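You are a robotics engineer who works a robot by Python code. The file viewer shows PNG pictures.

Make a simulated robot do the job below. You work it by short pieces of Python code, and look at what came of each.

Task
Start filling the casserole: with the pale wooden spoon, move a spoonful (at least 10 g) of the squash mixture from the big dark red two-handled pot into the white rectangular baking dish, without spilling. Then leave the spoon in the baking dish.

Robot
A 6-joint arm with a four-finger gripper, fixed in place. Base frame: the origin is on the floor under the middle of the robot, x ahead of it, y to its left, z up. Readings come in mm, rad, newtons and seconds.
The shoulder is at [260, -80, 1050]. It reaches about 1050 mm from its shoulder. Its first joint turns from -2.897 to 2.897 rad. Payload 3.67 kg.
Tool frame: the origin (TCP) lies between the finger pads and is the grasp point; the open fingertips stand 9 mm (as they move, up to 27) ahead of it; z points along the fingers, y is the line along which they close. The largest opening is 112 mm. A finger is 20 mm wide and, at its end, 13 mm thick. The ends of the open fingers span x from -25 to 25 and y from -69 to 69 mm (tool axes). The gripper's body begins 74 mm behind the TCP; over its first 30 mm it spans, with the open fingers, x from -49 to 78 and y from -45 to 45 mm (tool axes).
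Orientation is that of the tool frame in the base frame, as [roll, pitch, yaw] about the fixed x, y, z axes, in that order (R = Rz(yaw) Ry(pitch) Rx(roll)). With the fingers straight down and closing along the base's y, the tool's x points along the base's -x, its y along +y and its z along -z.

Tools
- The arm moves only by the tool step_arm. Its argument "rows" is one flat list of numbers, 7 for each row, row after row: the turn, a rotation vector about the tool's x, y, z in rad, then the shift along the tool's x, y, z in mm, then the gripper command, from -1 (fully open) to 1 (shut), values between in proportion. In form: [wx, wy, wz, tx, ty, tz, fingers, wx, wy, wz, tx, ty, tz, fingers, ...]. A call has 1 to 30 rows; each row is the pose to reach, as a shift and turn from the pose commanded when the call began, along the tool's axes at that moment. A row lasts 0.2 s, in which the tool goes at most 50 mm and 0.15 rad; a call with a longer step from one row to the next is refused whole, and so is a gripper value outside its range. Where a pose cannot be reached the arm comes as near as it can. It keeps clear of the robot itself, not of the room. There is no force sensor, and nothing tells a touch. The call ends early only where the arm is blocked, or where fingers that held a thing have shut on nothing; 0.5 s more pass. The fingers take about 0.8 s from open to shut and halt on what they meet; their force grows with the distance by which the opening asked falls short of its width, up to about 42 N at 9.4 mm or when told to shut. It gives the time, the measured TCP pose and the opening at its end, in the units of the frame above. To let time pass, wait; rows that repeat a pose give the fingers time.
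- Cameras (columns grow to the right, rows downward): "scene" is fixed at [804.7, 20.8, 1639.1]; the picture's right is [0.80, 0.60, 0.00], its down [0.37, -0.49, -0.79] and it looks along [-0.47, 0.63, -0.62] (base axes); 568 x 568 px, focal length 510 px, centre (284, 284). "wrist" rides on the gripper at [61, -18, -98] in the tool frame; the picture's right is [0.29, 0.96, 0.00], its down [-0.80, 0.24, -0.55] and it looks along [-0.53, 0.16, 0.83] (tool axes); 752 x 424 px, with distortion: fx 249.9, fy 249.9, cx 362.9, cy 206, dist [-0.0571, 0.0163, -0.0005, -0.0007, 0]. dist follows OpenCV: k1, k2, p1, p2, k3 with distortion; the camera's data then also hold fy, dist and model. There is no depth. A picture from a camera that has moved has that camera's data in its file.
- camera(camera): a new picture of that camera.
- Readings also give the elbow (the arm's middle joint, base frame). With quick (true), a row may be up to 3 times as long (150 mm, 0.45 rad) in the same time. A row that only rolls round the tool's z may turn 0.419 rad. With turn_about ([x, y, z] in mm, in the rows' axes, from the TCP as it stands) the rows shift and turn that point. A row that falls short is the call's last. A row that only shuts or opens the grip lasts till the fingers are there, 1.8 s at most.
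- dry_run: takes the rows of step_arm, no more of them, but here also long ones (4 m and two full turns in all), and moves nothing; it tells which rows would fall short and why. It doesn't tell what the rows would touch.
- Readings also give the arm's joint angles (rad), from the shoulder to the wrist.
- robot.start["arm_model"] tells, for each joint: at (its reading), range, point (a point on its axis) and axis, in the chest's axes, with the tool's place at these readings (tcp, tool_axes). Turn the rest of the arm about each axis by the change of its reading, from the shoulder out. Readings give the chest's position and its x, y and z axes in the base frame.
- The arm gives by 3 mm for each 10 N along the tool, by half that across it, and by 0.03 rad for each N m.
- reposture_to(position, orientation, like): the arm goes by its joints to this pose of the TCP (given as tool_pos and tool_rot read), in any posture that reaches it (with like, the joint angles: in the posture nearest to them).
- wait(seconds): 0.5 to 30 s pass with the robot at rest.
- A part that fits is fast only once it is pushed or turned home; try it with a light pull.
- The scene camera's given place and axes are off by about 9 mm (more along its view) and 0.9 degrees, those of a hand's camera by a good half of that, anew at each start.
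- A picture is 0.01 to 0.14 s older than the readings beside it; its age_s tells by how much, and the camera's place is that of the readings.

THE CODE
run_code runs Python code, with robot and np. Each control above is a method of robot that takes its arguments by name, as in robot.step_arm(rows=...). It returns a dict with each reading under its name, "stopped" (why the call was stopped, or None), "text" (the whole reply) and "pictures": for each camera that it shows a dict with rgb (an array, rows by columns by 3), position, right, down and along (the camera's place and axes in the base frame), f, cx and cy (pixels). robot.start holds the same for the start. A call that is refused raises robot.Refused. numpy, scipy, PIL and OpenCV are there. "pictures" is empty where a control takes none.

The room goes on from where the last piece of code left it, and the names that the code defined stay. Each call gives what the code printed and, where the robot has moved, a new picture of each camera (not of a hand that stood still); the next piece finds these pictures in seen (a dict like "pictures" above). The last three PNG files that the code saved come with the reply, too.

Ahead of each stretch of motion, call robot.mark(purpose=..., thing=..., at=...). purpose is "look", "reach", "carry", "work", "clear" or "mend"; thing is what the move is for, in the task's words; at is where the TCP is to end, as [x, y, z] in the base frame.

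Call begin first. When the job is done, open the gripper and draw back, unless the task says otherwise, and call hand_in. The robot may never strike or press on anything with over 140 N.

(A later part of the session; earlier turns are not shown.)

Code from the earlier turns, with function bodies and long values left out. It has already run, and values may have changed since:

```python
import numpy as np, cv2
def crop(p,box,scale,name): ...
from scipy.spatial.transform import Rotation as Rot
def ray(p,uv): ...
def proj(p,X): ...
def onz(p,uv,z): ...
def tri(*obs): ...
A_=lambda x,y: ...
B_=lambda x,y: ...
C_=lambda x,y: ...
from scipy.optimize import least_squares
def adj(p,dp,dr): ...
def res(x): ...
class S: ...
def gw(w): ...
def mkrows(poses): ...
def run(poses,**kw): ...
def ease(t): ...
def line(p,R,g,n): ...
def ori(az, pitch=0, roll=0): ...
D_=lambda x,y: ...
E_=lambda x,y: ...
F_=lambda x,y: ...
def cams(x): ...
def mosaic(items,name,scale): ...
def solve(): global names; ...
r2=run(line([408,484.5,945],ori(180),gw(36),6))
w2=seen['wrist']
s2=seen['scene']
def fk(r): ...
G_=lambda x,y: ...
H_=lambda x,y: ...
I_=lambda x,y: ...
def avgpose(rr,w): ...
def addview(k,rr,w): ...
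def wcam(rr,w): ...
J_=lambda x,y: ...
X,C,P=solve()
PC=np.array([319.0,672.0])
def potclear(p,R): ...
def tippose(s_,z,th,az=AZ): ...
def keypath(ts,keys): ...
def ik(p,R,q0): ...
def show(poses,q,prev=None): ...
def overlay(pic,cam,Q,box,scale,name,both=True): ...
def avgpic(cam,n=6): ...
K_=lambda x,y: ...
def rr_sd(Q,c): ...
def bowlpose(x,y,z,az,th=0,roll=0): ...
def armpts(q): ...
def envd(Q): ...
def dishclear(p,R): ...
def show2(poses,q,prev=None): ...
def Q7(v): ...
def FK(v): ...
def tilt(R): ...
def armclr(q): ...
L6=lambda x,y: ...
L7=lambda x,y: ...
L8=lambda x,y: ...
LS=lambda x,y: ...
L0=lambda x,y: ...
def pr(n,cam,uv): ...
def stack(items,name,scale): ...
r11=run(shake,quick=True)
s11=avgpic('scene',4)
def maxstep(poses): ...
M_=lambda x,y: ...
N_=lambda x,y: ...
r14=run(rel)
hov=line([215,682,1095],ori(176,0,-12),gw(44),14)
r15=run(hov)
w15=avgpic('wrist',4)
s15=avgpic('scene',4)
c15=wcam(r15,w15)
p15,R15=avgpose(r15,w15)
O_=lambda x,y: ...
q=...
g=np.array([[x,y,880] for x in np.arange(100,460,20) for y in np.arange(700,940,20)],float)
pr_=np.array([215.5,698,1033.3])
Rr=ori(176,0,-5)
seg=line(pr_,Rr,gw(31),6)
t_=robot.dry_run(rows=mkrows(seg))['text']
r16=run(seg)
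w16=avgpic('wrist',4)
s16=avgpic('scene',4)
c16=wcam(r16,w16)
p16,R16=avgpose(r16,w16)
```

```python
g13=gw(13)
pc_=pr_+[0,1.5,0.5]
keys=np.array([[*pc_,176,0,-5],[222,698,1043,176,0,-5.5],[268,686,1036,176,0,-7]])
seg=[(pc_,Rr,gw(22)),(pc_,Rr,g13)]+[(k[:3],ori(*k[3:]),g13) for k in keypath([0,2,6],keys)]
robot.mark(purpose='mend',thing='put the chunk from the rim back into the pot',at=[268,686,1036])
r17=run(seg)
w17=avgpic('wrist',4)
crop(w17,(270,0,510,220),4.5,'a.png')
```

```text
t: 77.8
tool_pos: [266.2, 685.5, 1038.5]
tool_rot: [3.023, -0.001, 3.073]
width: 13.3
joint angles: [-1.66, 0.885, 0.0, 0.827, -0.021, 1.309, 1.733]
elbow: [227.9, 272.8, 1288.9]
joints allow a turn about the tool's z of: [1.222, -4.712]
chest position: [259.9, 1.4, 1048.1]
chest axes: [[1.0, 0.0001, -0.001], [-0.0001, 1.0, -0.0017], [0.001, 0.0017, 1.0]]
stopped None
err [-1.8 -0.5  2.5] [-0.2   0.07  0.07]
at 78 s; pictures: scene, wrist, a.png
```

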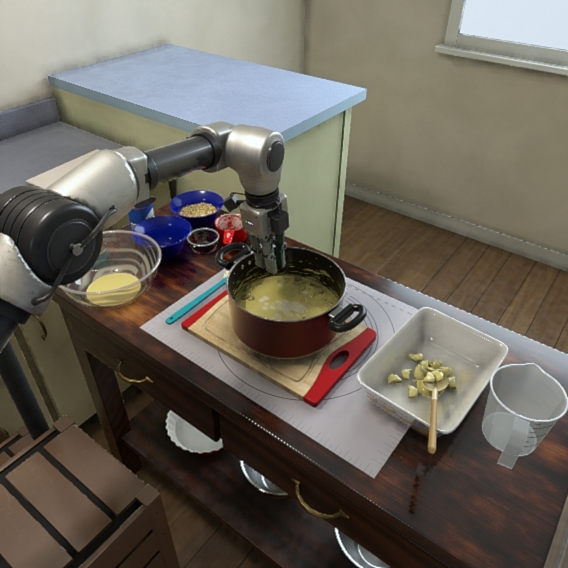

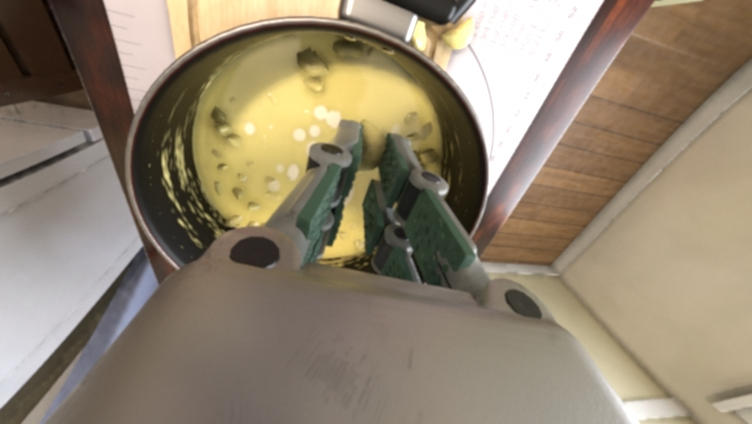

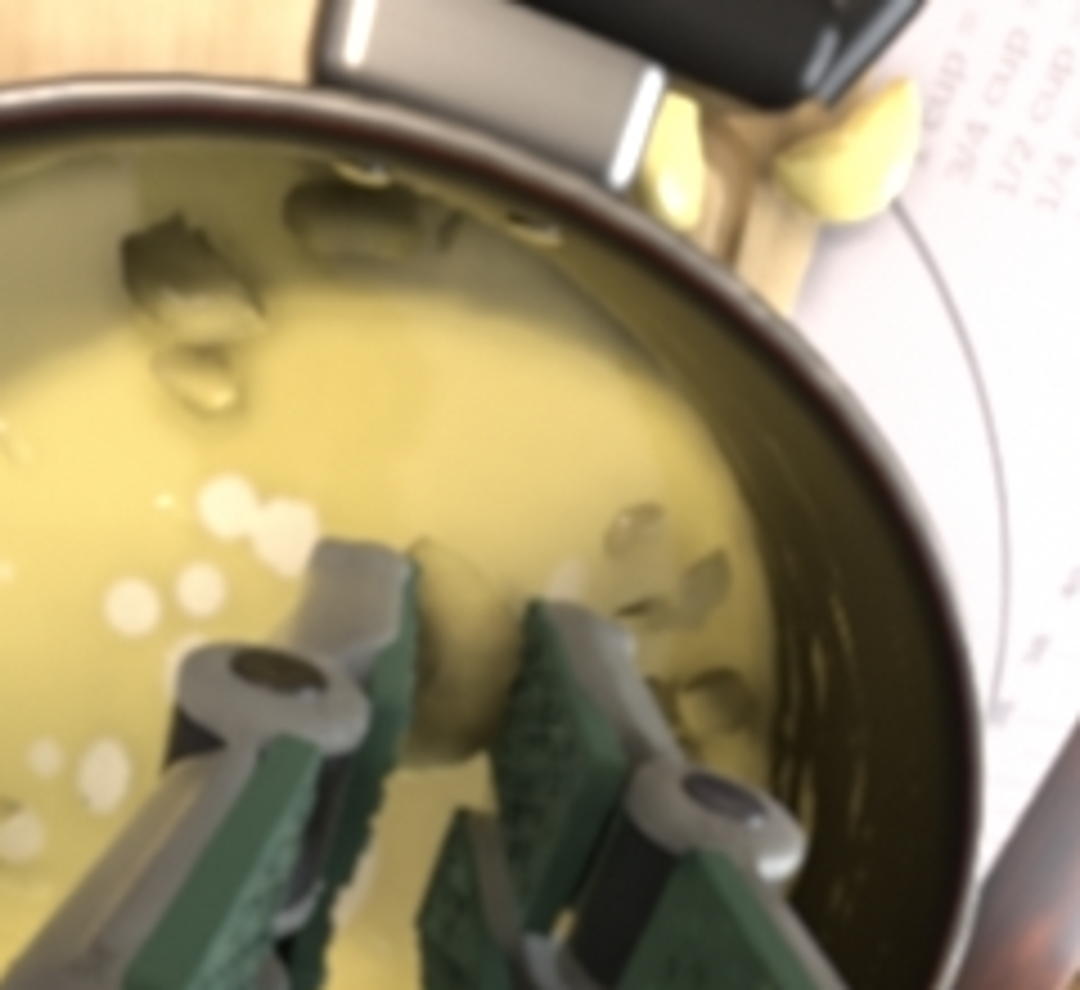

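```python
robot.mark(purpose='mend',thing='put the chunk from the rim back into the pot',at=[276,684,1010])
seg=[(p,R,g13) for p,R,g in line([276,684,1010],S.R,g13,3)];seg.append((seg[-1][0],seg[-1][1],gw(40)))
r18=run(seg)
w18=avgpic('wrist',4)
crop(w18,(270,0,510,220),4.5,'a.png')
```

```text
t: 79.3
tool_pos: [275.9, 681.7, 1012.5]
tool_rot: [3.022, -0.001, 3.074]
width: 40.4
joint angles: [-1.649, 0.885, 0.0, 0.897, -0.019, 1.243, 1.721]
elbow: [232.1, 271.9, 1288.8]
joints allow a turn about the tool's z of: [1.222, -4.712]
chest position: [259.9, 1.3, 1048.1]
chest axes: [[1.0, 0.0, -0.001], [0.0, 1.0, -0.0017], [0.001, 0.0017, 1.0]]
stopped None
err [-0.1 -2.3  2.5] [-0.14  0.07  0.13]
at 79 s; pictures: scene, wrist, a.png
```

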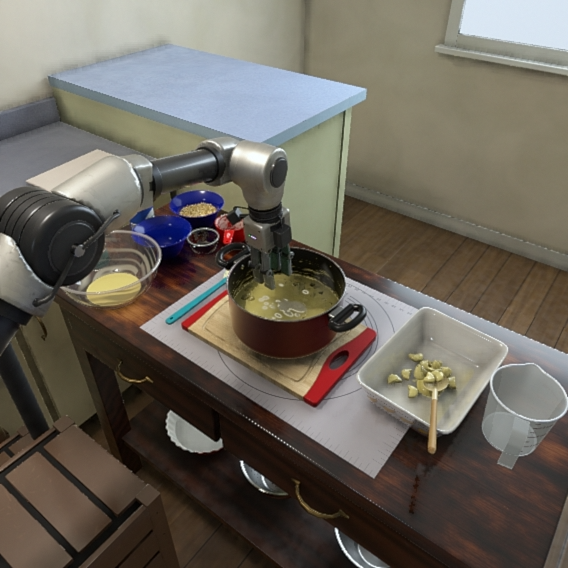

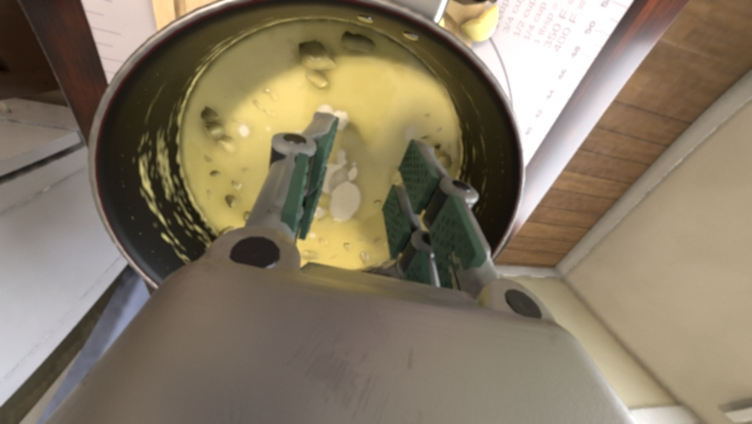

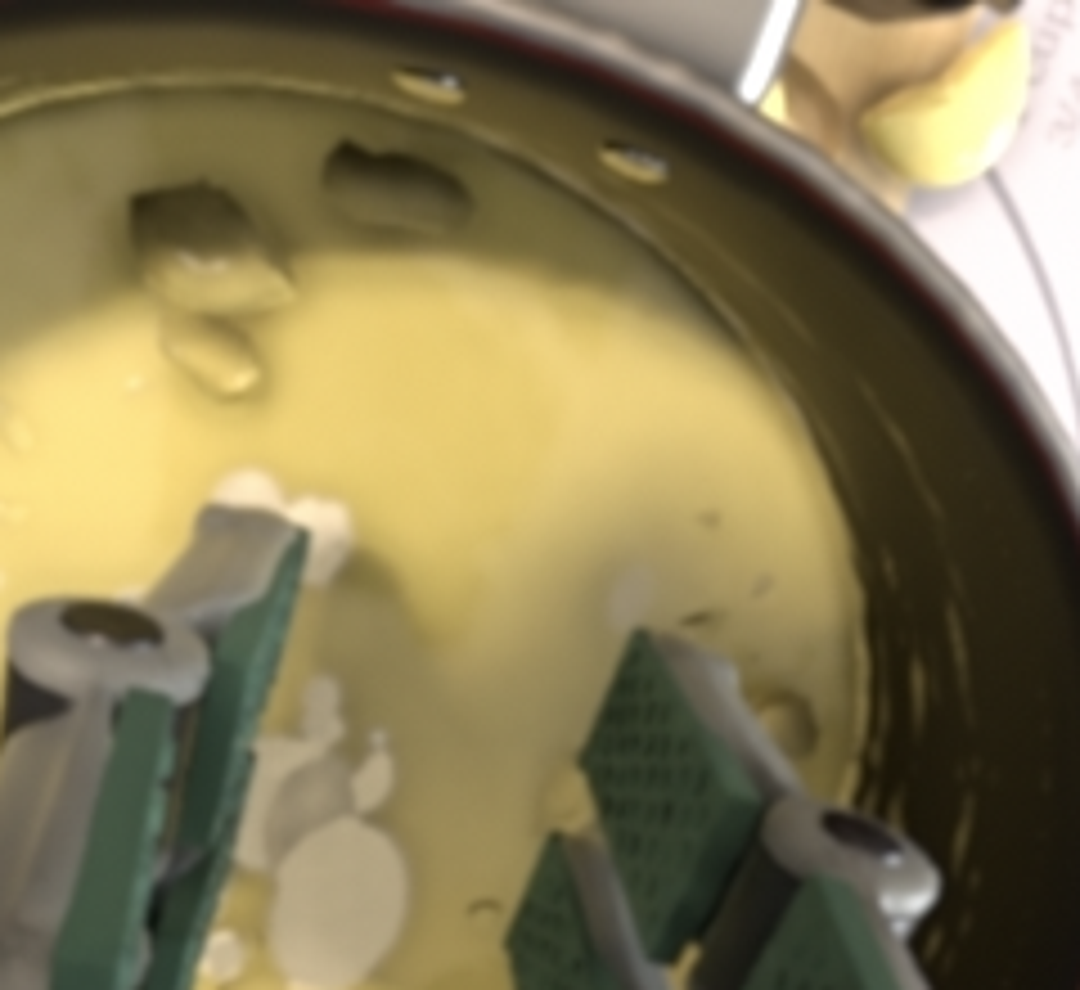

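```python
c17=wcam(r17,w17);c18=wcam(r18,w18)
P16=lambda x,y:(280+x/5-.5,20+y/5-.5);P17=lambda x,y:(270+x/4.5-.5,y/4.5-.5)
print('B horn',tri((c15,O_(748,222)),(c16,P16(820,298)),(c17,P17(908,78)),(c18,P17(1020,20))))
print('B horn2',tri((c17,P17(776,163)),(c18,P17(860,122))))
print('B back',tri((c15,O_(700,358)),(c16,P16(770,438)),(c17,P17(850,222)),(c18,P17(945,186))))
for z in(880,886,892):
    print(z,'B',[onz(c18,P17(*q),z)[:2].round().tolist() for q in((1020,20),(1028,90),(1000,160),(945,186),(890,165),(860,122),(940,80))])
print('A',[onz(c17,P17(*q),893)[:2].round().tolist() for q in((680,92),(700,110),(705,190),(685,230),(645,190))],[onz(c16,P16(*q),893)[:2].round().tolist() for q in((595,285),(555,295),(523,345),(606,345))])
print('board edge',[onz(c17,P17(*q),886.4)[:2] for q in((818,228),(797,310))])
# neighbours, from the start pictures
for n,a,b in(('red cup rim centre',(231,221),(704,83)),('red handle end',(228.5,242),(626,108)),('glass cup rim',(203,236.5),(666,49)),('spatula corner',None,None)):
    if a: print(n,tri((C['s'],a),(C['w0'],b)))
print('spatula',[onz(c16,uv,880)[:2].round().tolist() for uv in((470,41),(413,22),(490,5))])
def fitc(obs_,z0):
    o=least_squares(lambda c:np.array([np.linalg.norm(onz(cam,uv,c[2])[:2]-c[:2])-c[3] for cam,uv in obs_]),z0);return o.x,o.cost
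print('big glass bowl',fitc([(C['s'],u) for u in((49,268),(70,244),(110,231),(150,236),(161,256),(140,281),(100,292),(62,286))]+[(C['w0'],u) for u in((450,2),(475,36),(520,52),(570,40),(620,5))],[-30,460,980,110]))
print('blue bowl',fitc([(C['s'],u) for u in((134,228),(150,218),(172,216),(191,226),(183,241),(160,247))]+[(C['w0'],u) for u in((625,8),(637,28),(665,32),(700,18),(730,2))],[-90,640,940,70]))
def box(x0,x1,y0,y1,z0,z1,n=5):
    g=np.array(np.meshgrid(np.linspace(0,1,n),np.linspace(0,1,n),np.linspace(0,1,n))).reshape(3,-1).T
    g=g[((g==0)|(g==1)).sum(1)>=2];return np.array([x0,y0,z0])+g*[x1-x0,y1-y0,z1-z0]
Rc=np.array([[.29,.96,0],[-.8,.24,-.55],[-.53,.16,.83]]).T
camb=box(-14,14,-14,14,-30,0)@Rc.T+[61,-18,-98]
ring=lambda r,z:np.array([[r*np.cos(a),r*np.sin(a),z] for a in np.linspace(0,6.283,16,endpoint=False)])
hand=np.vstack([box(-32,32,-45,45,-142,-74),box(-49,-30,-20,20,-125,-80),camb,ring(37,-150),ring(37,-170),ring(48,-237)])
p2,R2=avgpose(r2,w2);p11,R11=np.array(r11['tool_pos']),Rot.from_euler('xyz',r11['tool_rot'])
overlay(s2,C['s'],p2+R2.apply(hand),(195,230,315,410),5,'a.png',False)
overlay(s11,C['s'],p11+R11.apply(hand),(280,215,520,335),5,'b.png',False)
overlay(s15,C['s'],p15+R15.apply(hand),(140,80,290,260),5,'c.png',False)
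```

```text
B horn (array([164.72, 777.64, 890.67]), [0.7, 0.8, 0.6, 0.5])
B horn2 (array([182.9 , 765.08, 870.3 ]), [0.5, 0.5])
B back (array([190.5 , 775.87, 892.44]), [0.6, 0.6, 0.3, 1.0])
880 B [[162.0, 783.0], [171.0, 790.0], [182.0, 790.0], [189.0, 782.0], [188.0, 769.0], [184.0, 760.0], [174.0, 773.0]]
886 B [[163.0, 780.0], [172.0, 787.0], [183.0, 787.0], [189.0, 778.0], [189.0, 766.0], [184.0, 758.0], [175.0, 770.0]]
892 B [[165.0, 777.0], [173.0, 783.0], [184.0, 784.0], [190.0, 775.0], [190.0, 763.0], [185.0, 755.0], [176.0, 767.0]]
A [[179.0, 733.0], [180.0, 738.0], [193.0, 744.0], [200.0, 742.0], [195.0, 732.0]] [[171.0, 733.0], [175.0, 727.0], [184.0, 723.0], [181.0, 739.0]]
board edge [array([193.03, 772.54]), array([208.49, 774.35])]
red cup rim centre (array([-19.43, 877.8 , 916.82]), [0.4, 0.4])
red handle end (array([ 40.8 , 800.26, 914.67]), [0.1, 0.1])
glass cup rim (array([-38.14, 789.64, 907.63]), [2.1, 2.1])
spatula [[128.0, 794.0], [128.0, 736.0], [99.0, 799.0]]
big glass bowl (array([-78.49, 529.21, 965.19, 120.15]), np.float64(16.02920244004835))
blue bowl (array([-112.78,  719.21,  930.26,   75.27]), np.float64(13.218431026702369))
at 79 s; pictures: a.png, b.png, c.png
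```

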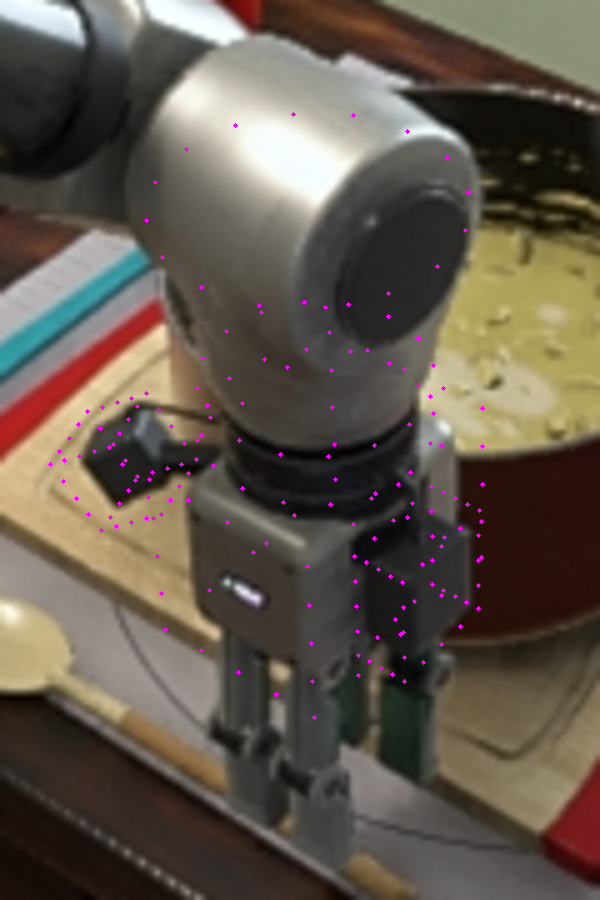

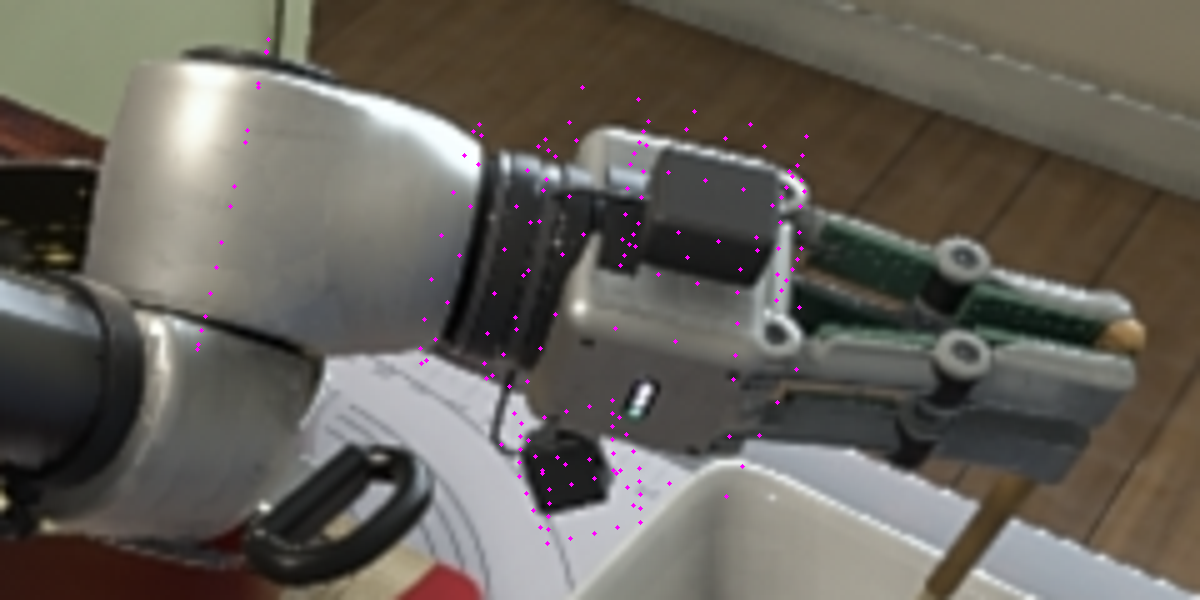

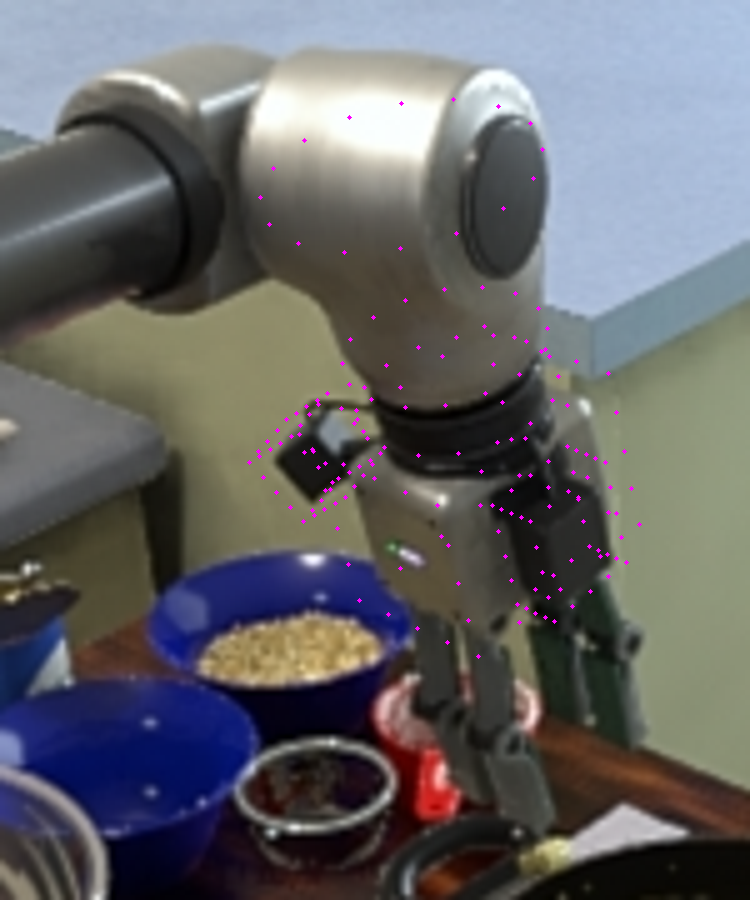

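```python
# far handle's centre line, from the close pictures
loop15=[(300,62),(298,45),(306,32),(322,23),(342,22),(365,29),(386,42),(397,60),(396,78),(389,88)]
loop16=[(283,72),(279,45),(290,25),(312,15),(340,15),(375,26),(403,43),(417,68),(415,95),(402,110)]
for z in(1000,1006): print(z,[onz(c15,u,z)[:2].round().tolist() for u in loop15]);print(z,[onz(c16,u,z)[:2].round().tolist() for u in loop16])
zl=[997,1001,1004,1006,1006,1006,1005,1003,1000,997]
LP=np.array([onz(c16,u,z) for u,z in zip(loop16,zl)]);LP=np.vstack([np.linspace(a,b,8) for a,b in zip(LP,np.roll(LP,-1,0))])
def cyl(Q,c,r,top): return np.hypot(np.maximum(np.linalg.norm(Q[:,:2]-c,axis=1)-r,0),np.maximum(Q[:,2]-top,0))
def bx_(Q,lo,hi): return np.linalg.norm(np.maximum(np.maximum(np.array(lo)-Q,Q-np.array(hi)),0),axis=1)
def env(Q):
    return dict(pot=cyl(Q,PC,122,1007),hdl=np.linalg.norm(Q[:,None]-LP[None],axis=2).min(1)-9,
      oth=np.min([cyl(Q,[-78,529],123,968),cyl(Q,[-113,719],78,933),cyl(Q,[-38,790],42,911),cyl(Q,[-19,878],45,920),bx_(Q,[0,792,872],[52,850,919]),bx_(Q,[65,525,872],[130,802,885]),cyl(Q,[-240,760],50,990)],0))
camb=box(-11,11,-11,11,-24,0)@Rc.T+[61,-18,-98]
def handpts(w):
    h=w/2
    return np.vstack([box(-25,25,h,h+13,-12,26.7,7),box(-25,25,-h-13,-h,-12,26.7,7),box(-28,28,h,h+20,-30,-10),box(-28,28,-h-20,-h,-30,-10),box(-25,25,-40,40,-74,-30),
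      box(-28,28,-43,43,-138,-74,11),box(-49,-28,-19,19,-128,-80,7),camb,[[62,-18,-135],[45,-15,-140],[-42,0,-140],[-42,0,-160]],ring(36,-145),ring(36,-168),ring(42,-195)])
def armclr2(q):
    a=armpts(q);L=lambda u,v:np.linspace(a[u],a[v],12)
    m=lambda Q:min(v.min() for v in env(Q).values())
    return min(m(L('elb','fend'))-45,m(L('fend','wr'))-58)
def grasp(xy,az,th,ro,zlow=887.6,w=24):
    R=ori(az,th,ro);tips=R.apply([[x_,y_,26.7] for x_ in(-25,25) for y_ in(-w/2-6,w/2+6)])
    c=R.apply([20.5,0,22.2]);return np.array([xy[0]-c[0],xy[1]-c[1],zlow-tips[:,2].min()]),R
def rate(p,R,w,q0):
    q,c=ik(p,R,q0);e=env(p+R.apply(handpts(w)))
    return q,c,{k:round(float(v.min())) for k,v in e.items()},round(armclr2(q))
for n,xy in(('A',(185,733)),('B',(179,770))):
  for az in(180,190,200,210):
    for th in(35,42,49,56):
      for ro in(0,-8):
        p,R=grasp(xy,az,th,ro);q,c,e,ac=rate(p,R,42,[-1.95,1.0,0,.8,-.8,1.3,1.9])
        if c<.01 and min(e.values())>3: print(n,az,th,ro,p.round(),q,e,ac)
```

```text
1000 [[174.0, 647.0], [164.0, 645.0], [155.0, 649.0], [148.0, 659.0], [144.0, 672.0], [145.0, 688.0], [149.0, 705.0], [158.0, 716.0], [170.0, 719.0], [178.0, 716.0]]
1000 [[173.0, 649.0], [162.0, 647.0], [152.0, 651.0], [146.0, 660.0], [144.0, 673.0], [144.0, 690.0], [148.0, 705.0], [157.0, 716.0], [170.0, 719.0], [179.0, 714.0]]
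1006 [[173.0, 647.0], [163.0, 645.0], [155.0, 649.0], [148.0, 659.0], [145.0, 671.0], [145.0, 687.0], [149.0, 703.0], [158.0, 714.0], [170.0, 717.0], [177.0, 714.0]]
1006 [[172.0, 650.0], [161.0, 648.0], [152.0, 652.0], [147.0, 661.0], [144.0, 673.0], [144.0, 689.0], [148.0, 704.0], [156.0, 714.0], [169.0, 717.0], [178.0, 713.0]]
at 79 s; pictures: none, as the robot has not moved
```

```python
for n,xy in(('A',(185,733)),('B',(179,770))):
  for az in(180,190,200,210,220):
    for th in(40,50,60):
        p,R=grasp(xy,az,th,0);q,c,e,ac=rate(p,R,42,[-1.95,1.0,0,.8,-.8,1.3,1.9])
        print(n,az,th,p.round(),q,'%.1f'%c,e,ac,'wr %.0f'%np.linalg.norm(p+R.apply([0,0,-236.5])-[259,-79.5,1049]))
```

```text
A 180 40 [186. 733. 924.] [-1.91  1.41  0.    0.31 -0.67  1.59  1.93] 219.6 {'pot': 0, 'hdl': -8, 'oth': 41} 44 wr 845
A 180 50 [181. 733. 924.] [-1.94  1.44  0.    0.33 -0.83  1.62  1.97] 330.4 {'pot': 0, 'hdl': -1, 'oth': 35} 5 wr 853
A 180 60 [176. 733. 923.] [-1.97  1.48  0.    0.35 -0.98  1.65  2.  ] 476.8 {'pot': 0, 'hdl': 10, 'oth': 21} -36 wr 862
A 190 40 [186. 733. 924.] [-1.92  1.41  0.    0.31 -0.69  1.55  1.8 ] 8.2 {'pot': 0, 'hdl': -8, 'oth': 36} 43 wr 819
A 190 50 [181. 732. 924.] [-1.95  1.44  0.    0.33 -0.85  1.57  1.86] 12.4 {'pot': 0, 'hdl': -7, 'oth': 30} 2 wr 822
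A 190 60 [176. 731. 923.] [-1.97  1.49  0.    0.35 -1.01  1.6   1.91] 24.7 {'pot': 0, 'hdl': 3, 'oth': 20} -40 wr 826
A 200 40 [186. 733. 924.] [-1.91  1.19  0.    0.77 -0.74  1.27  1.83] 0.0 {'pot': 0, 'hdl': -7, 'oth': 33} 37 wr 793
A 200 50 [181. 732. 924.] [-1.95  1.21  0.    0.84 -0.92  1.29  1.96] 0.0 {'pot': 0, 'hdl': -7, 'oth': 27} 0 wr 790
A 200 60 [177. 730. 923.] [-1.97  1.24  0.    0.87 -1.09  1.35  2.07] 0.0 {'pot': 0, 'hdl': -4, 'oth': 20} -38 wr 789
A 210 40 [186. 734. 924.] [-1.91  1.08  0.    1.01 -0.81  1.06  1.8 ] 0.0 {'pot': 0, 'hdl': -6, 'oth': 31} 36 wr 767
A 210 50 [182. 731. 924.] [-1.94  1.08  0.    1.11 -1.03  1.08  2.  ] 0.0 {'pot': 0, 'hdl': -7, 'oth': 26} 1 wr 758
A 210 60 [177. 729. 923.] [-1.96  1.11  0.    1.17 -1.23  1.14  2.16] 0.0 {'pot': 0, 'hdl': -8, 'oth': 19} -35 wr 752
A 220 40 [186. 734. 924.] [-1.89  1.    0.    1.19 -0.89  0.88  1.75] 0.0 {'pot': 0, 'hdl': -7, 'oth': 29} 35 wr 742
A 220 50 [182. 731. 924.] [-1.91  0.99  0.    1.31 -1.17  0.89  2.03] 0.0 {'pot': 0, 'hdl': -7, 'oth': 25} 2 wr 727
A 220 60 [178. 727. 923.] [-1.93  1.01  0.    1.38 -1.41  0.97  2.25] 0.0 {'pot': 0, 'hdl': -6, 'oth': 19} -32 wr 716
B 180 40 [180. 770. 924.] [-1.91  1.41  0.    0.32 -0.69  1.5   1.93] 1008.8 {'pot': 0, 'hdl': 4, 'oth': 37} 43 wr 882
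B 180 50 [175. 770. 924.] [-1.94  1.44  0.    0.33 -0.85  1.52  1.97] 1230.0 {'pot': 3, 'hdl': 17, 'oth': 31} 5 wr 890
B 180 60 [170. 770. 923.] [-1.96  1.48  0.    0.35 -1.01  1.56  1.99] 1495.1 {'pot': 8, 'hdl': 32, 'oth': 23} -35 wr 899
B 190 40 [180. 770. 924.] [-1.91  1.41  0.    0.32 -0.71  1.45  1.8 ] 390.4 {'pot': 0, 'hdl': -2, 'oth': 33} 41 wr 856
B 190 50 [175. 769. 924.] [-1.94  1.44  0.    0.34 -0.88  1.47  1.86] 414.8 {'pot': 2, 'hdl': 8, 'oth': 27} 2 wr 859
B 190 60 [170. 768. 923.] [-1.96  1.49  0.    0.35 -1.04  1.5   1.91] 472.2 {'pot': 6, 'hdl': 23, 'oth': 21} -39 wr 863
B 200 40 [180. 770. 924.] [-1.91  1.41  0.    0.32 -0.72  1.4   1.67] 60.2 {'pot': 0, 'hdl': -6, 'oth': 31} 42 wr 830
B 200 50 [175. 769. 924.] [-1.94  1.44  0.    0.34 -0.89  1.42  1.75] 31.3 {'pot': 2, 'hdl': -1, 'oth': 25} 2 wr 827
B 200 60 [171. 767. 923.] [-1.96  1.49  0.    0.36 -1.06  1.45  1.83] 21.8 {'pot': 6, 'hdl': 15, 'oth': 19} -40 wr 826
B 210 40 [180. 771. 924.] [-1.9   1.26  0.    0.62 -0.74  1.21  1.64] 0.0 {'pot': 4, 'hdl': -6, 'oth': 27} 41 wr 804
B 210 50 [176. 768. 924.] [-1.93  1.23  0.    0.79 -0.97  1.17  1.84] 0.0 {'pot': 5, 'hdl': -7, 'oth': 24} -1 wr 795
B 210 60 [171. 766. 923.] [-1.95  1.24  0.    0.88 -1.17  1.19  2.01] 0.0 {'pot': 7, 'hdl': 7, 'oth': 18} -40 wr 789
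B 220 40 [180. 771. 924.] [-1.89  1.13  0.    0.91 -0.8   0.98  1.62] 0.0 {'pot': 5, 'hdl': -3, 'oth': 24} 38 wr 780
B 220 50 [176. 768. 924.] [-1.91  1.1   0.    1.07 -1.09  0.94  1.88] 0.0 {'pot': 8, 'hdl': -2, 'oth': 22} -1 wr 764
B 220 60 [172. 764. 923.] [-1.92  1.11  0.    1.17 -1.34  0.99  2.12] 0.0 {'pot': 10, 'hdl': -2, 'oth': 18} -37 wr 753
at 79 s; pictures: none, as the robot has not moved
```

```python
for q_ in((230,490),(330,620),(400,705),(480,810)):
    o_,d_=ray(C['w2'],H_(*q_));t=(PC-o_[:2])@d_[:2]/(d_[:2]@d_[:2]);Q=o_+t*d_;print(Q,np.linalg.norm(Q[:2]-PC))
SH=np.array([259,-79.5,1049.])
def env(Q):
    return dict(pot=np.minimum(np.where(Q[:,2]<1007,np.linalg.norm(Q[:,:2]-PC,axis=1)-119.5,999),np.hypot(np.linalg.norm(Q[:,:2]-PC,axis=1)-120,Q[:,2]-1004.5)-2.5),hdl=np.linalg.norm(Q[:,None]-LP[None,::2],axis=2).min(1)-8.5,
      oth=np.min([cyl(Q,[-78,529],123,968),cyl(Q,[-113,719],78,933),cyl(Q,[-38,790],42,911),cyl(Q,[-19,878],45,920),bx_(Q,[0,792,872],[52,850,919]),bx_(Q,[65,525,872],[130,802,885]),cyl(Q,[-240,760],50,990)],0))
def grasp2(xy,az,th,ro,w):
    R=ori(az,th,ro);tips=R.apply([[x_,y_,26.7] for x_ in(-25,25) for y_ in(-w/2-6,w/2+6)])
    c=R.apply([20.5*(1 if th>=0 else -1),0,22.2]);return np.array([xy[0]-c[0],xy[1]-c[1],887.6-tips[:,2].min()]),R
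import itertools
for n,xy,w in(('A',(181,732),26),('B',(178,771),36)):
    HP=handpts(w);out=[]
    for lean,th,ro,flip in itertools.product(range(150,300,6),range(10,80,5),(-30,-20,-10,0,10,20),(0,1)):
        az,t,r_=(lean,th,ro) if not flip else (lean-180,-th,-ro)
        p,R=grasp2(xy,az,t,r_,w);wr=p+R.apply([0,0,-236.5])
        if np.linalg.norm(wr-SH)>803: continue
        Q=p+R.apply(HP);e={k:round(float(v.min()),1) for k,v in env(Q).items()}
        e['gnd']=round(float(Q[HP[:,2]<-70,2].min()-886.4),1)
        e['wr']=round(float(min(v.min() for v in env(wr[None]).values())-60),1)
        out.append((min(e.values()),az,t,r_,round(float(R.apply([0,1,0])[2]),2),round(float(np.linalg.norm(wr-SH))),e))
    out.sort(key=lambda a:-a[0])
    print(n)
    for a in out[:14]: print(a)
    print(' camera under:')
    for a in [a for a in out if a[2]>0][:6]: print(a)
```

```text
[424.63 619.35 921.59] 118.02994633531398
[425.23 618.28 956.09] 119.04389444725058
[425.22 618.31 973.67] 119.0193873563934
[425.64 617.53 991.24] 119.74945275556573
A
(2.2, 234, 60, 20, -0.17, 751, {'pot': 2.2, 'hdl': 2.5, 'oth': 14.1, 'gnd': 19.4, 'wr': 8.2})
(2.2, 54, -60, -20, 0.17, 751, {'pot': 2.2, 'hdl': 2.5, 'oth': 14.1, 'gnd': 30.5, 'wr': 8.2})
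(0.8, 228, 60, 20, -0.17, 774, {'pot': 0.8, 'hdl': 5.3, 'oth': 16.1, 'gnd': 19.4, 'wr': 8.3})
(0.8, 48, -60, -20, 0.17, 774, {'pot': 0.8, 'hdl': 5.3, 'oth': 16.1, 'gnd': 30.5, 'wr': 8.3})
(0.7, 96, -20, -20, 0.32, 761, {'pot': 1.8, 'hdl': 0.7, 'oth': 26.9, 'gnd': 81.4, 'wr': 68.2})
(0.6, 96, -10, -20, 0.34, 803, {'pot': 6.1, 'hdl': 0.6, 'oth': 25.0, 'gnd': 85.8, 'wr': 76.5})
(-0.0, 72, -20, -10, 0.16, 780, {'pot': -0.0, 'hdl': 2.0, 'oth': 26.4, 'gnd': 89.4, 'wr': 70.9})
(-0.0, 252, 50, 10, -0.11, 676, {'pot': -0.0, 'hdl': 0.1, 'oth': 23.1, 'gnd': 42.8, 'wr': 55.7})
(-0.0, 72, -50, -10, 0.11, 676, {'pot': -0.0, 'hdl': 0.8, 'oth': 23.1, 'gnd': 50.4, 'wr': 55.7})
(-0.1, 66, -50, -20, 0.22, 727, {'pot': 5.0, 'hdl': -0.1, 'oth': 20.0, 'gnd': 47.3, 'wr': 42.6})
(-0.2, 222, 60, 20, -0.17, 796, {'pot': -0.2, 'hdl': 8.0, 'oth': 16.8, 'gnd': 19.4, 'wr': 11.3})
(-0.2, 42, -60, -20, 0.17, 796, {'pot': -0.2, 'hdl': 8.0, 'oth': 16.8, 'gnd': 30.5, 'wr': 11.3})
(-0.3, 60, -60, -20, 0.17, 728, {'pot': 4.1, 'hdl': -0.3, 'oth': 13.1, 'gnd': 30.5, 'wr': 8.2})
(-0.4, 60, -50, -20, 0.22, 746, {'pot': 4.1, 'hdl': -0.4, 'oth': 20.0, 'gnd': 47.3, 'wr': 42.8})
 camera under:
(2.2, 234, 60, 20, -0.17, 751, {'pot': 2.2, 'hdl': 2.5, 'oth': 14.1, 'gnd': 19.4, 'wr': 8.2})
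(0.8, 228, 60, 20, -0.17, 774, {'pot': 0.8, 'hdl': 5.3, 'oth': 16.1, 'gnd': 19.4, 'wr': 8.3})
(-0.0, 252, 50, 10, -0.11, 676, {'pot': -0.0, 'hdl': 0.1, 'oth': 23.1, 'gnd': 42.8, 'wr': 55.7})
(-0.2, 222, 60, 20, -0.17, 796, {'pot': -0.2, 'hdl': 8.0, 'oth': 16.8, 'gnd': 19.4, 'wr': 11.3})
(-0.5, 240, 30, 10, -0.15, 763, {'pot': -0.1, 'hdl': -0.5, 'oth': 27.7, 'gnd': 82.0, 'wr': 66.2})
(-0.6, 252, 30, 10, -0.15, 742, {'pot': -0.0, 'hdl': -0.6, 'oth': 26.5, 'gnd': 82.0, 'wr': 61.5})
B
(10.4, 18, -60, 10, -0.09, 789, {'pot': 10.4, 'hdl': 10.6, 'oth': 23.6, 'gnd': 33.4, 'wr': 18.2})
(8.5, 12, -60, 20, -0.17, 767, {'pot': 8.5, 'hdl': 10.6, 'oth': 27.1, 'gnd': 31.4, 'wr': 10.7})
(8.5, 210, 60, 0, 0.0, 790, {'pot': 13.9, 'hdl': 8.5, 'oth': 18.4, 'gnd': 17.9, 'wr': 18.6})
(8.5, 30, -60, 0, 0.0, 790, {'pot': 13.9, 'hdl': 8.5, 'oth': 18.4, 'gnd': 33.8, 'wr': 18.6})
(7.8, 6, -60, 20, -0.17, 790, {'pot': 7.8, 'hdl': 15.8, 'oth': 27.3, 'gnd': 31.4, 'wr': 13.6})
(6.9, 198, 60, -10, 0.09, 789, {'pot': 10.4, 'hdl': 6.9, 'oth': 20.2, 'gnd': 17.7, 'wr': 18.2})
(5.9, 6, -55, 20, -0.2, 786, {'pot': 5.9, 'hdl': 7.1, 'oth': 31.2, 'gnd': 40.0, 'wr': 32.7})
(5.6, 18, -60, 20, -0.17, 746, {'pot': 9.9, 'hdl': 5.6, 'oth': 27.0, 'gnd': 31.4, 'wr': 9.8})
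(5.5, 24, -60, 10, -0.09, 768, {'pot': 11.7, 'hdl': 5.5, 'oth': 23.4, 'gnd': 33.4, 'wr': 15.3})
(5.4, 222, 60, 10, -0.09, 790, {'pot': 18.1, 'hdl': 5.4, 'oth': 16.9, 'gnd': 20.1, 'wr': 18.3})
(5.4, 42, -60, -10, 0.09, 790, {'pot': 18.1, 'hdl': 5.4, 'oth': 16.9, 'gnd': 33.4, 'wr': 18.3})
(5.3, 234, 60, 20, -0.17, 788, {'pot': 22.1, 'hdl': 5.3, 'oth': 14.9, 'gnd': 20.2, 'wr': 13.4})
(5.3, 54, -60, -20, 0.17, 788, {'pot': 22.1, 'hdl': 5.3, 'oth': 14.9, 'gnd': 31.4, 'wr': 13.4})
(5.2, -6, -60, 30, -0.25, 791, {'pot': 6.3, 'hdl': 23.0, 'oth': 26.2, 'gnd': 27.9, 'wr': 5.2})
 camera under:
(8.5, 210, 60, 0, 0.0, 790, {'pot': 13.9, 'hdl': 8.5, 'oth': 18.4, 'gnd': 17.9, 'wr': 18.6})
(6.9, 198, 60, -10, 0.09, 789, {'pot': 10.4, 'hdl': 6.9, 'oth': 20.2, 'gnd': 17.7, 'wr': 18.2})
(5.4, 222, 60, 10, -0.09, 790, {'pot': 18.1, 'hdl': 5.4, 'oth': 16.9, 'gnd': 20.1, 'wr': 18.3})
(5.3, 234, 60, 20, -0.17, 788, {'pot': 22.1, 'hdl': 5.3, 'oth': 14.9, 'gnd': 20.2, 'wr': 13.4})
(4.4, 228, 30, 0, 0.0, 787, {'pot': 8.8, 'hdl': 4.4, 'oth': 23.2, 'gnd': 80.0, 'wr': 60.2})
(3.9, 174, 60, -30, 0.25, 791, {'pot': 6.3, 'hdl': 3.9, 'oth': 14.5, 'gnd': 11.1, 'wr': 5.2})
at 79 s; pictures: none, as the robot has not moved
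```

```python
ang=np.radians(np.arange(100,260,2.));
POT=np.vstack([np.c_[PC[0]+r_*np.cos(ang),PC[1]+r_*np.sin(ang),0*ang+z] for z,r_ in[(895,113),(905,117),(915,118),(925,118),(940,118.5),(955,119),(965,119),(975,119.3),(985,119.6),(995,120),(1004,122.5),(1007,120)]])
def moved(Q,dx,dy,rot):
    c=np.r_[PC,0];return Rot.from_euler('z',rot,degrees=True).apply(Q-c)+c+[dx,dy,0]
def boxes(w):
    h=w/2
    return np.array([[-25,h,-12,25,h+13,26.7],[-25,-h-13,-12,25,-h,26.7],[-28,h,-30,28,h+20,-10],[-28,-h-20,-30,28,-h,-10],[-25,-40,-74,25,40,-30],[-28,-43,-138,28,43,-74],[-49,-19,-128,-28,19,-80],[45,-37,-138,86,-3,-90],[-44,-6,-165,-28,6,-128],[-34,-34,-200,34,34,-138]],float)
def handdist(p,R,w,Q):
    L=R.inv().apply(Q-p);B=boxes(w)
    return np.linalg.norm(np.maximum(np.maximum(B[None,:,:3]-L[:,None],L[:,None]-B[None,:,3:]),0),axis=2).min()
def grasp3(xy,az,th,ro,w,xg):
    R=ori(az,th,ro);tips=R.apply([[x_,y_,26.7] for x_ in(-25,25) for y_ in(-w/2-6,w/2+6)])
    c=R.apply([xg,0,22.5]);p=np.array([xy[0]-c[0],xy[1]-c[1],887.4-tips[:,2].min()])
    return p,R
for st in((0,0,0),(0,-15,20),(8,-22,22),(25,-20,20)):
  Pm,Lm=moved(POT,*st),moved(LP,*st)
  for n,xy,w,wc in(('A',(184,733),30,17),('B',(178,771),34,19)):
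    out=[]
    for az,th,ro,xg in itertools.product(range(90,290,10),(-24,-18,-12,-6,0,6,12,18,24,30,36),(-20,-15,-10,-5,0,5,10),(20,-20)):
        if xg*th<-130: continue
        p,R=grasp3(xy,az,th,ro,w,xg);wr=p+R.apply([0,0,-236.5])
        if np.linalg.norm(wr-SH)>801: continue
        hi=max((p+R.apply([xg+4*np.sign(th or xg),y_,26.7]))[2] for y_ in(-wc/2,wc/2))-886.4
        if hi>7.5: continue
        a,b=handdist(p,R,w,Pm),handdist(p,R,w,Lm)-8.5
        out.append((round(min(a,b),1),az,th,ro,xg,round(a),round(b),round(hi,1)))
    out.sort(key=lambda a:-a[0]);print(st,n,[tuple(map(float,a)) for a in out[:5]])
```

```text
(0, 0, 0) A [(-5.6, 190.0, -24.0, -10.0, -20.0, 0.0, -6.0, 6.1), (-7.3, 220.0, 0.0, -10.0, 20.0, 0.0, -7.0, 6.1), (-7.7, 180.0, -24.0, -5.0, -20.0, 0.0, -8.0, 3.8), (-8.4, 180.0, -24.0, -10.0, -20.0, 0.0, -8.0, 6.1), (-8.5, 90.0, -24.0, -10.0, -20.0, 0.0, -8.0, 6.1)]
(0, 0, 0) B [(0.0, 260.0, 18.0, -10.0, 20.0, 0.0, 2.0, 6.7), (0.0, 270.0, 18.0, -10.0, 20.0, 0.0, 1.0, 6.7), (0.0, 270.0, 18.0, -5.0, 20.0, 0.0, 1.0, 4.0), (-2.2, 280.0, 18.0, 0.0, 20.0, 0.0, -2.0, 1.3), (-4.9, 280.0, 18.0, 5.0, 20.0, 0.0, -5.0, 4.0)]
(0, -15, 20) A [(5.1, 230.0, 30.0, 10.0, 20.0, 5.0, 9.0, 5.9), (5.1, 230.0, 36.0, 10.0, 20.0, 5.0, 7.0, 5.7), (4.3, 230.0, 24.0, 10.0, 20.0, 4.0, 11.0, 6.1), (3.5, 150.0, 0.0, -10.0, -20.0, 3.0, 17.0, 6.1), (1.4, 160.0, 0.0, -10.0, -20.0, 1.0, 14.0, 6.1)]
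(0, -15, 20) B [(26.3, 230.0, 36.0, 5.0, 20.0, 26.0, 29.0, 3.9), (23.6, 240.0, 36.0, 10.0, 20.0, 30.0, 24.0, 6.2), (22.7, 240.0, 30.0, 10.0, 20.0, 30.0, 23.0, 6.4), (22.1, 220.0, 36.0, 0.0, 20.0, 22.0, 31.0, 1.6), (19.0, 220.0, 30.0, 0.0, 20.0, 19.0, 34.0, 1.5)]
(8, -22, 22) A [(15.7, 230.0, 36.0, 10.0, 20.0, 16.0, 22.0, 5.7), (15.3, 230.0, 30.0, 10.0, 20.0, 15.0, 24.0, 5.9), (14.5, 230.0, 24.0, 10.0, 20.0, 15.0, 26.0, 6.1), (13.8, 150.0, 0.0, -10.0, -20.0, 14.0, 30.0, 6.1), (11.3, 160.0, 0.0, -10.0, -20.0, 11.0, 25.0, 6.1)]
(8, -22, 22) B [(38.0, 240.0, 36.0, 10.0, 20.0, 41.0, 38.0, 6.2), (37.0, 240.0, 30.0, 10.0, 20.0, 41.0, 37.0, 6.4), (36.7, 230.0, 36.0, 5.0, 20.0, 37.0, 44.0, 3.9), (32.7, 220.0, 36.0, 0.0, 20.0, 33.0, 46.0, 1.6), (29.4, 220.0, 30.0, 0.0, 20.0, 29.0, 49.0, 1.5)]
(25, -20, 20) A [(27.9, 150.0, 0.0, -10.0, -20.0, 28.0, 32.0, 6.1), (27.5, 230.0, 24.0, 10.0, 20.0, 28.0, 29.0, 6.1), (27.5, 230.0, 30.0, 10.0, 20.0, 28.0, 27.0, 5.9), (27.1, 230.0, 36.0, 10.0, 20.0, 28.0, 27.0, 5.7), (24.9, 120.0, -6.0, -10.0, -20.0, 25.0, 29.0, 6.2)]
(25, -20, 20) B [(48.0, 230.0, 36.0, 5.0, 20.0, 50.0, 48.0, 3.9), (46.0, 240.0, 36.0, 10.0, 20.0, 54.0, 46.0, 6.2), (45.8, 240.0, 30.0, 10.0, 20.0, 54.0, 46.0, 6.4), (45.2, 220.0, 36.0, 0.0, 20.0, 45.0, 51.0, 1.6), (42.7, 220.0, 30.0, 0.0, 20.0, 43.0, 51.0, 1.5)]
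at 79 s; pictures: none, as the robot has not moved
```

```python
def fingpose(x,y,z,az,th,ro):
    R=ori(az,th,ro);return np.array([x,y,z])-R.apply([0,0,10]),R
f0=S.p+S.R.apply([0,0,10])
keys=np.array([[*f0,176,0,-7],[255,690,1052,180,0,-9],[152,738,1052,206,5,-16],[139,745,1000,210,5,-14]])
gs=np.linspace(gw(40),1,8).tolist()+[1.0]*20
seg=[(*fingpose(*k),g) for k,g in zip(keypath([0,4,10,15],keys),gs)]
q=r18['joint angles']
for p,R,g in seg:
    q,c=ik(p,R,q);w_=(1-g)*56;print(p.round(),q,'%.1f'%c,round(handdist(p,R,w_,POT)),round(handdist(p,R,w_,LP)-8.5))
print(maxstep(seg));print(robot.dry_run(rows=mkrows(seg))['text'])
```

```text
[ 274.  684. 1018.] [-1.65  0.89  0.    0.88 -0.02  1.25  1.72] 0.0 36 63
[ 269.  685. 1036.] [-1.66  0.88  0.    0.85 -0.02  1.28  1.71] 0.0 33 60
[ 263.  687. 1054.] [-1.66  0.87  0.    0.82 -0.02  1.3   1.69] 0.0 36 59
[ 255.  688. 1062.] [-1.67  0.87  0.    0.81 -0.02  1.31  1.68] 0.0 38 56
[ 243.  693. 1062.] [-1.69  0.87  0.    0.81 -0.02  1.29  1.64] 0.0 31 47
[ 223.  701. 1062.] [-1.72  0.88  0.    0.79 -0.03  1.27  1.59] 0.0 24 34
[ 201.  711. 1062.] [-1.74  0.9   0.    0.76 -0.03  1.26  1.51] 0.0 25 26
[ 179.  722. 1062.] [-1.77  0.92  0.    0.71 -0.03  1.24  1.44] 0.0 28 19
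[ 162.  730. 1062.] [-1.78  0.95  0.    0.66 -0.03  1.24  1.37] 0.0 37 20
[ 152.  735. 1062.] [-1.79  0.97  0.    0.62 -0.02  1.26  1.33] 0.0 46 24
[ 148.  737. 1056.] [-1.8   0.99  0.    0.59 -0.01  1.27  1.31] 0.0 47 22
[ 145.  739. 1043.] [-1.8   1.01  0.    0.58 -0.01  1.26  1.29] 0.0 45 16
[ 142.  741. 1028.] [-1.8   1.03  0.    0.58 -0.01  1.25  1.28] 0.0 45 14
[ 140.  742. 1015.] [-1.8   1.05  0.    0.58 -0.01  1.25  1.28] 0.0 37 11
[ 139.  742. 1010.] [-1.8   1.06  0.    0.58 -0.01  1.24  1.27] 0.0 33 7
(np.float64(24.556001329150313), 0.10524213767327757)
every row is in reach
at 82 s; pictures: scene, wrist
```

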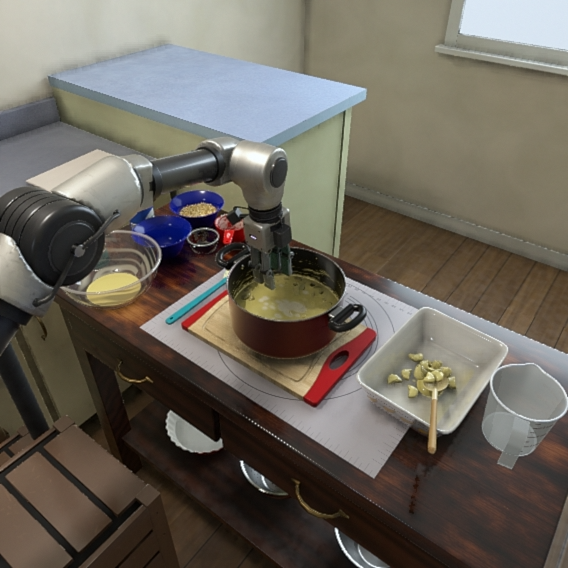

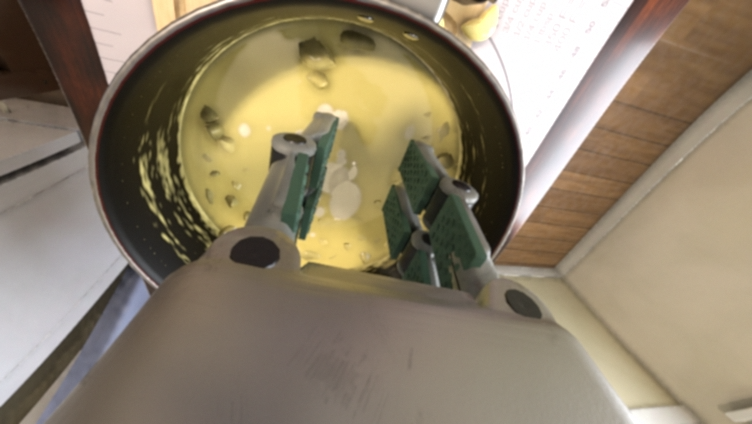

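```python
robot.mark(purpose='mend',thing='nudge the pot handle aside to reach the fallen chunks',at=[float(v) for v in seg[-1][0]])
r19=run(seg)
w19=avgpic('wrist',4);s19=avgpic('scene',4)
crop(w19,(230,20,510,280),4,'a.png');crop(s19,(185,195,295,290),9,'b.png')
```

```text
t: 85.5
tool_pos: [140.2, 742.1, 1010.7]
tool_rot: [2.895, 0.087, -2.62]
width: 0.1
joint angles: [-1.805, 1.045, 0.0, 0.599, -0.014, 1.236, 1.274]
elbow: [172.6, 297.8, 1225.8]
joints allow a turn about the tool's z of: [1.745, -4.189]
chest position: [259.8, 1.4, 1048.1]
chest axes: [[1.0, 0.0, -0.0008], [0.0, 1.0, -0.0018], [0.0008, 0.0018, 1.0]]
stopped None
err [ 0.72 -0.38  1.03] [ 0.1   0.08 -0.1 ]
at 86 s; pictures: scene, wrist, a.png, b.png
```

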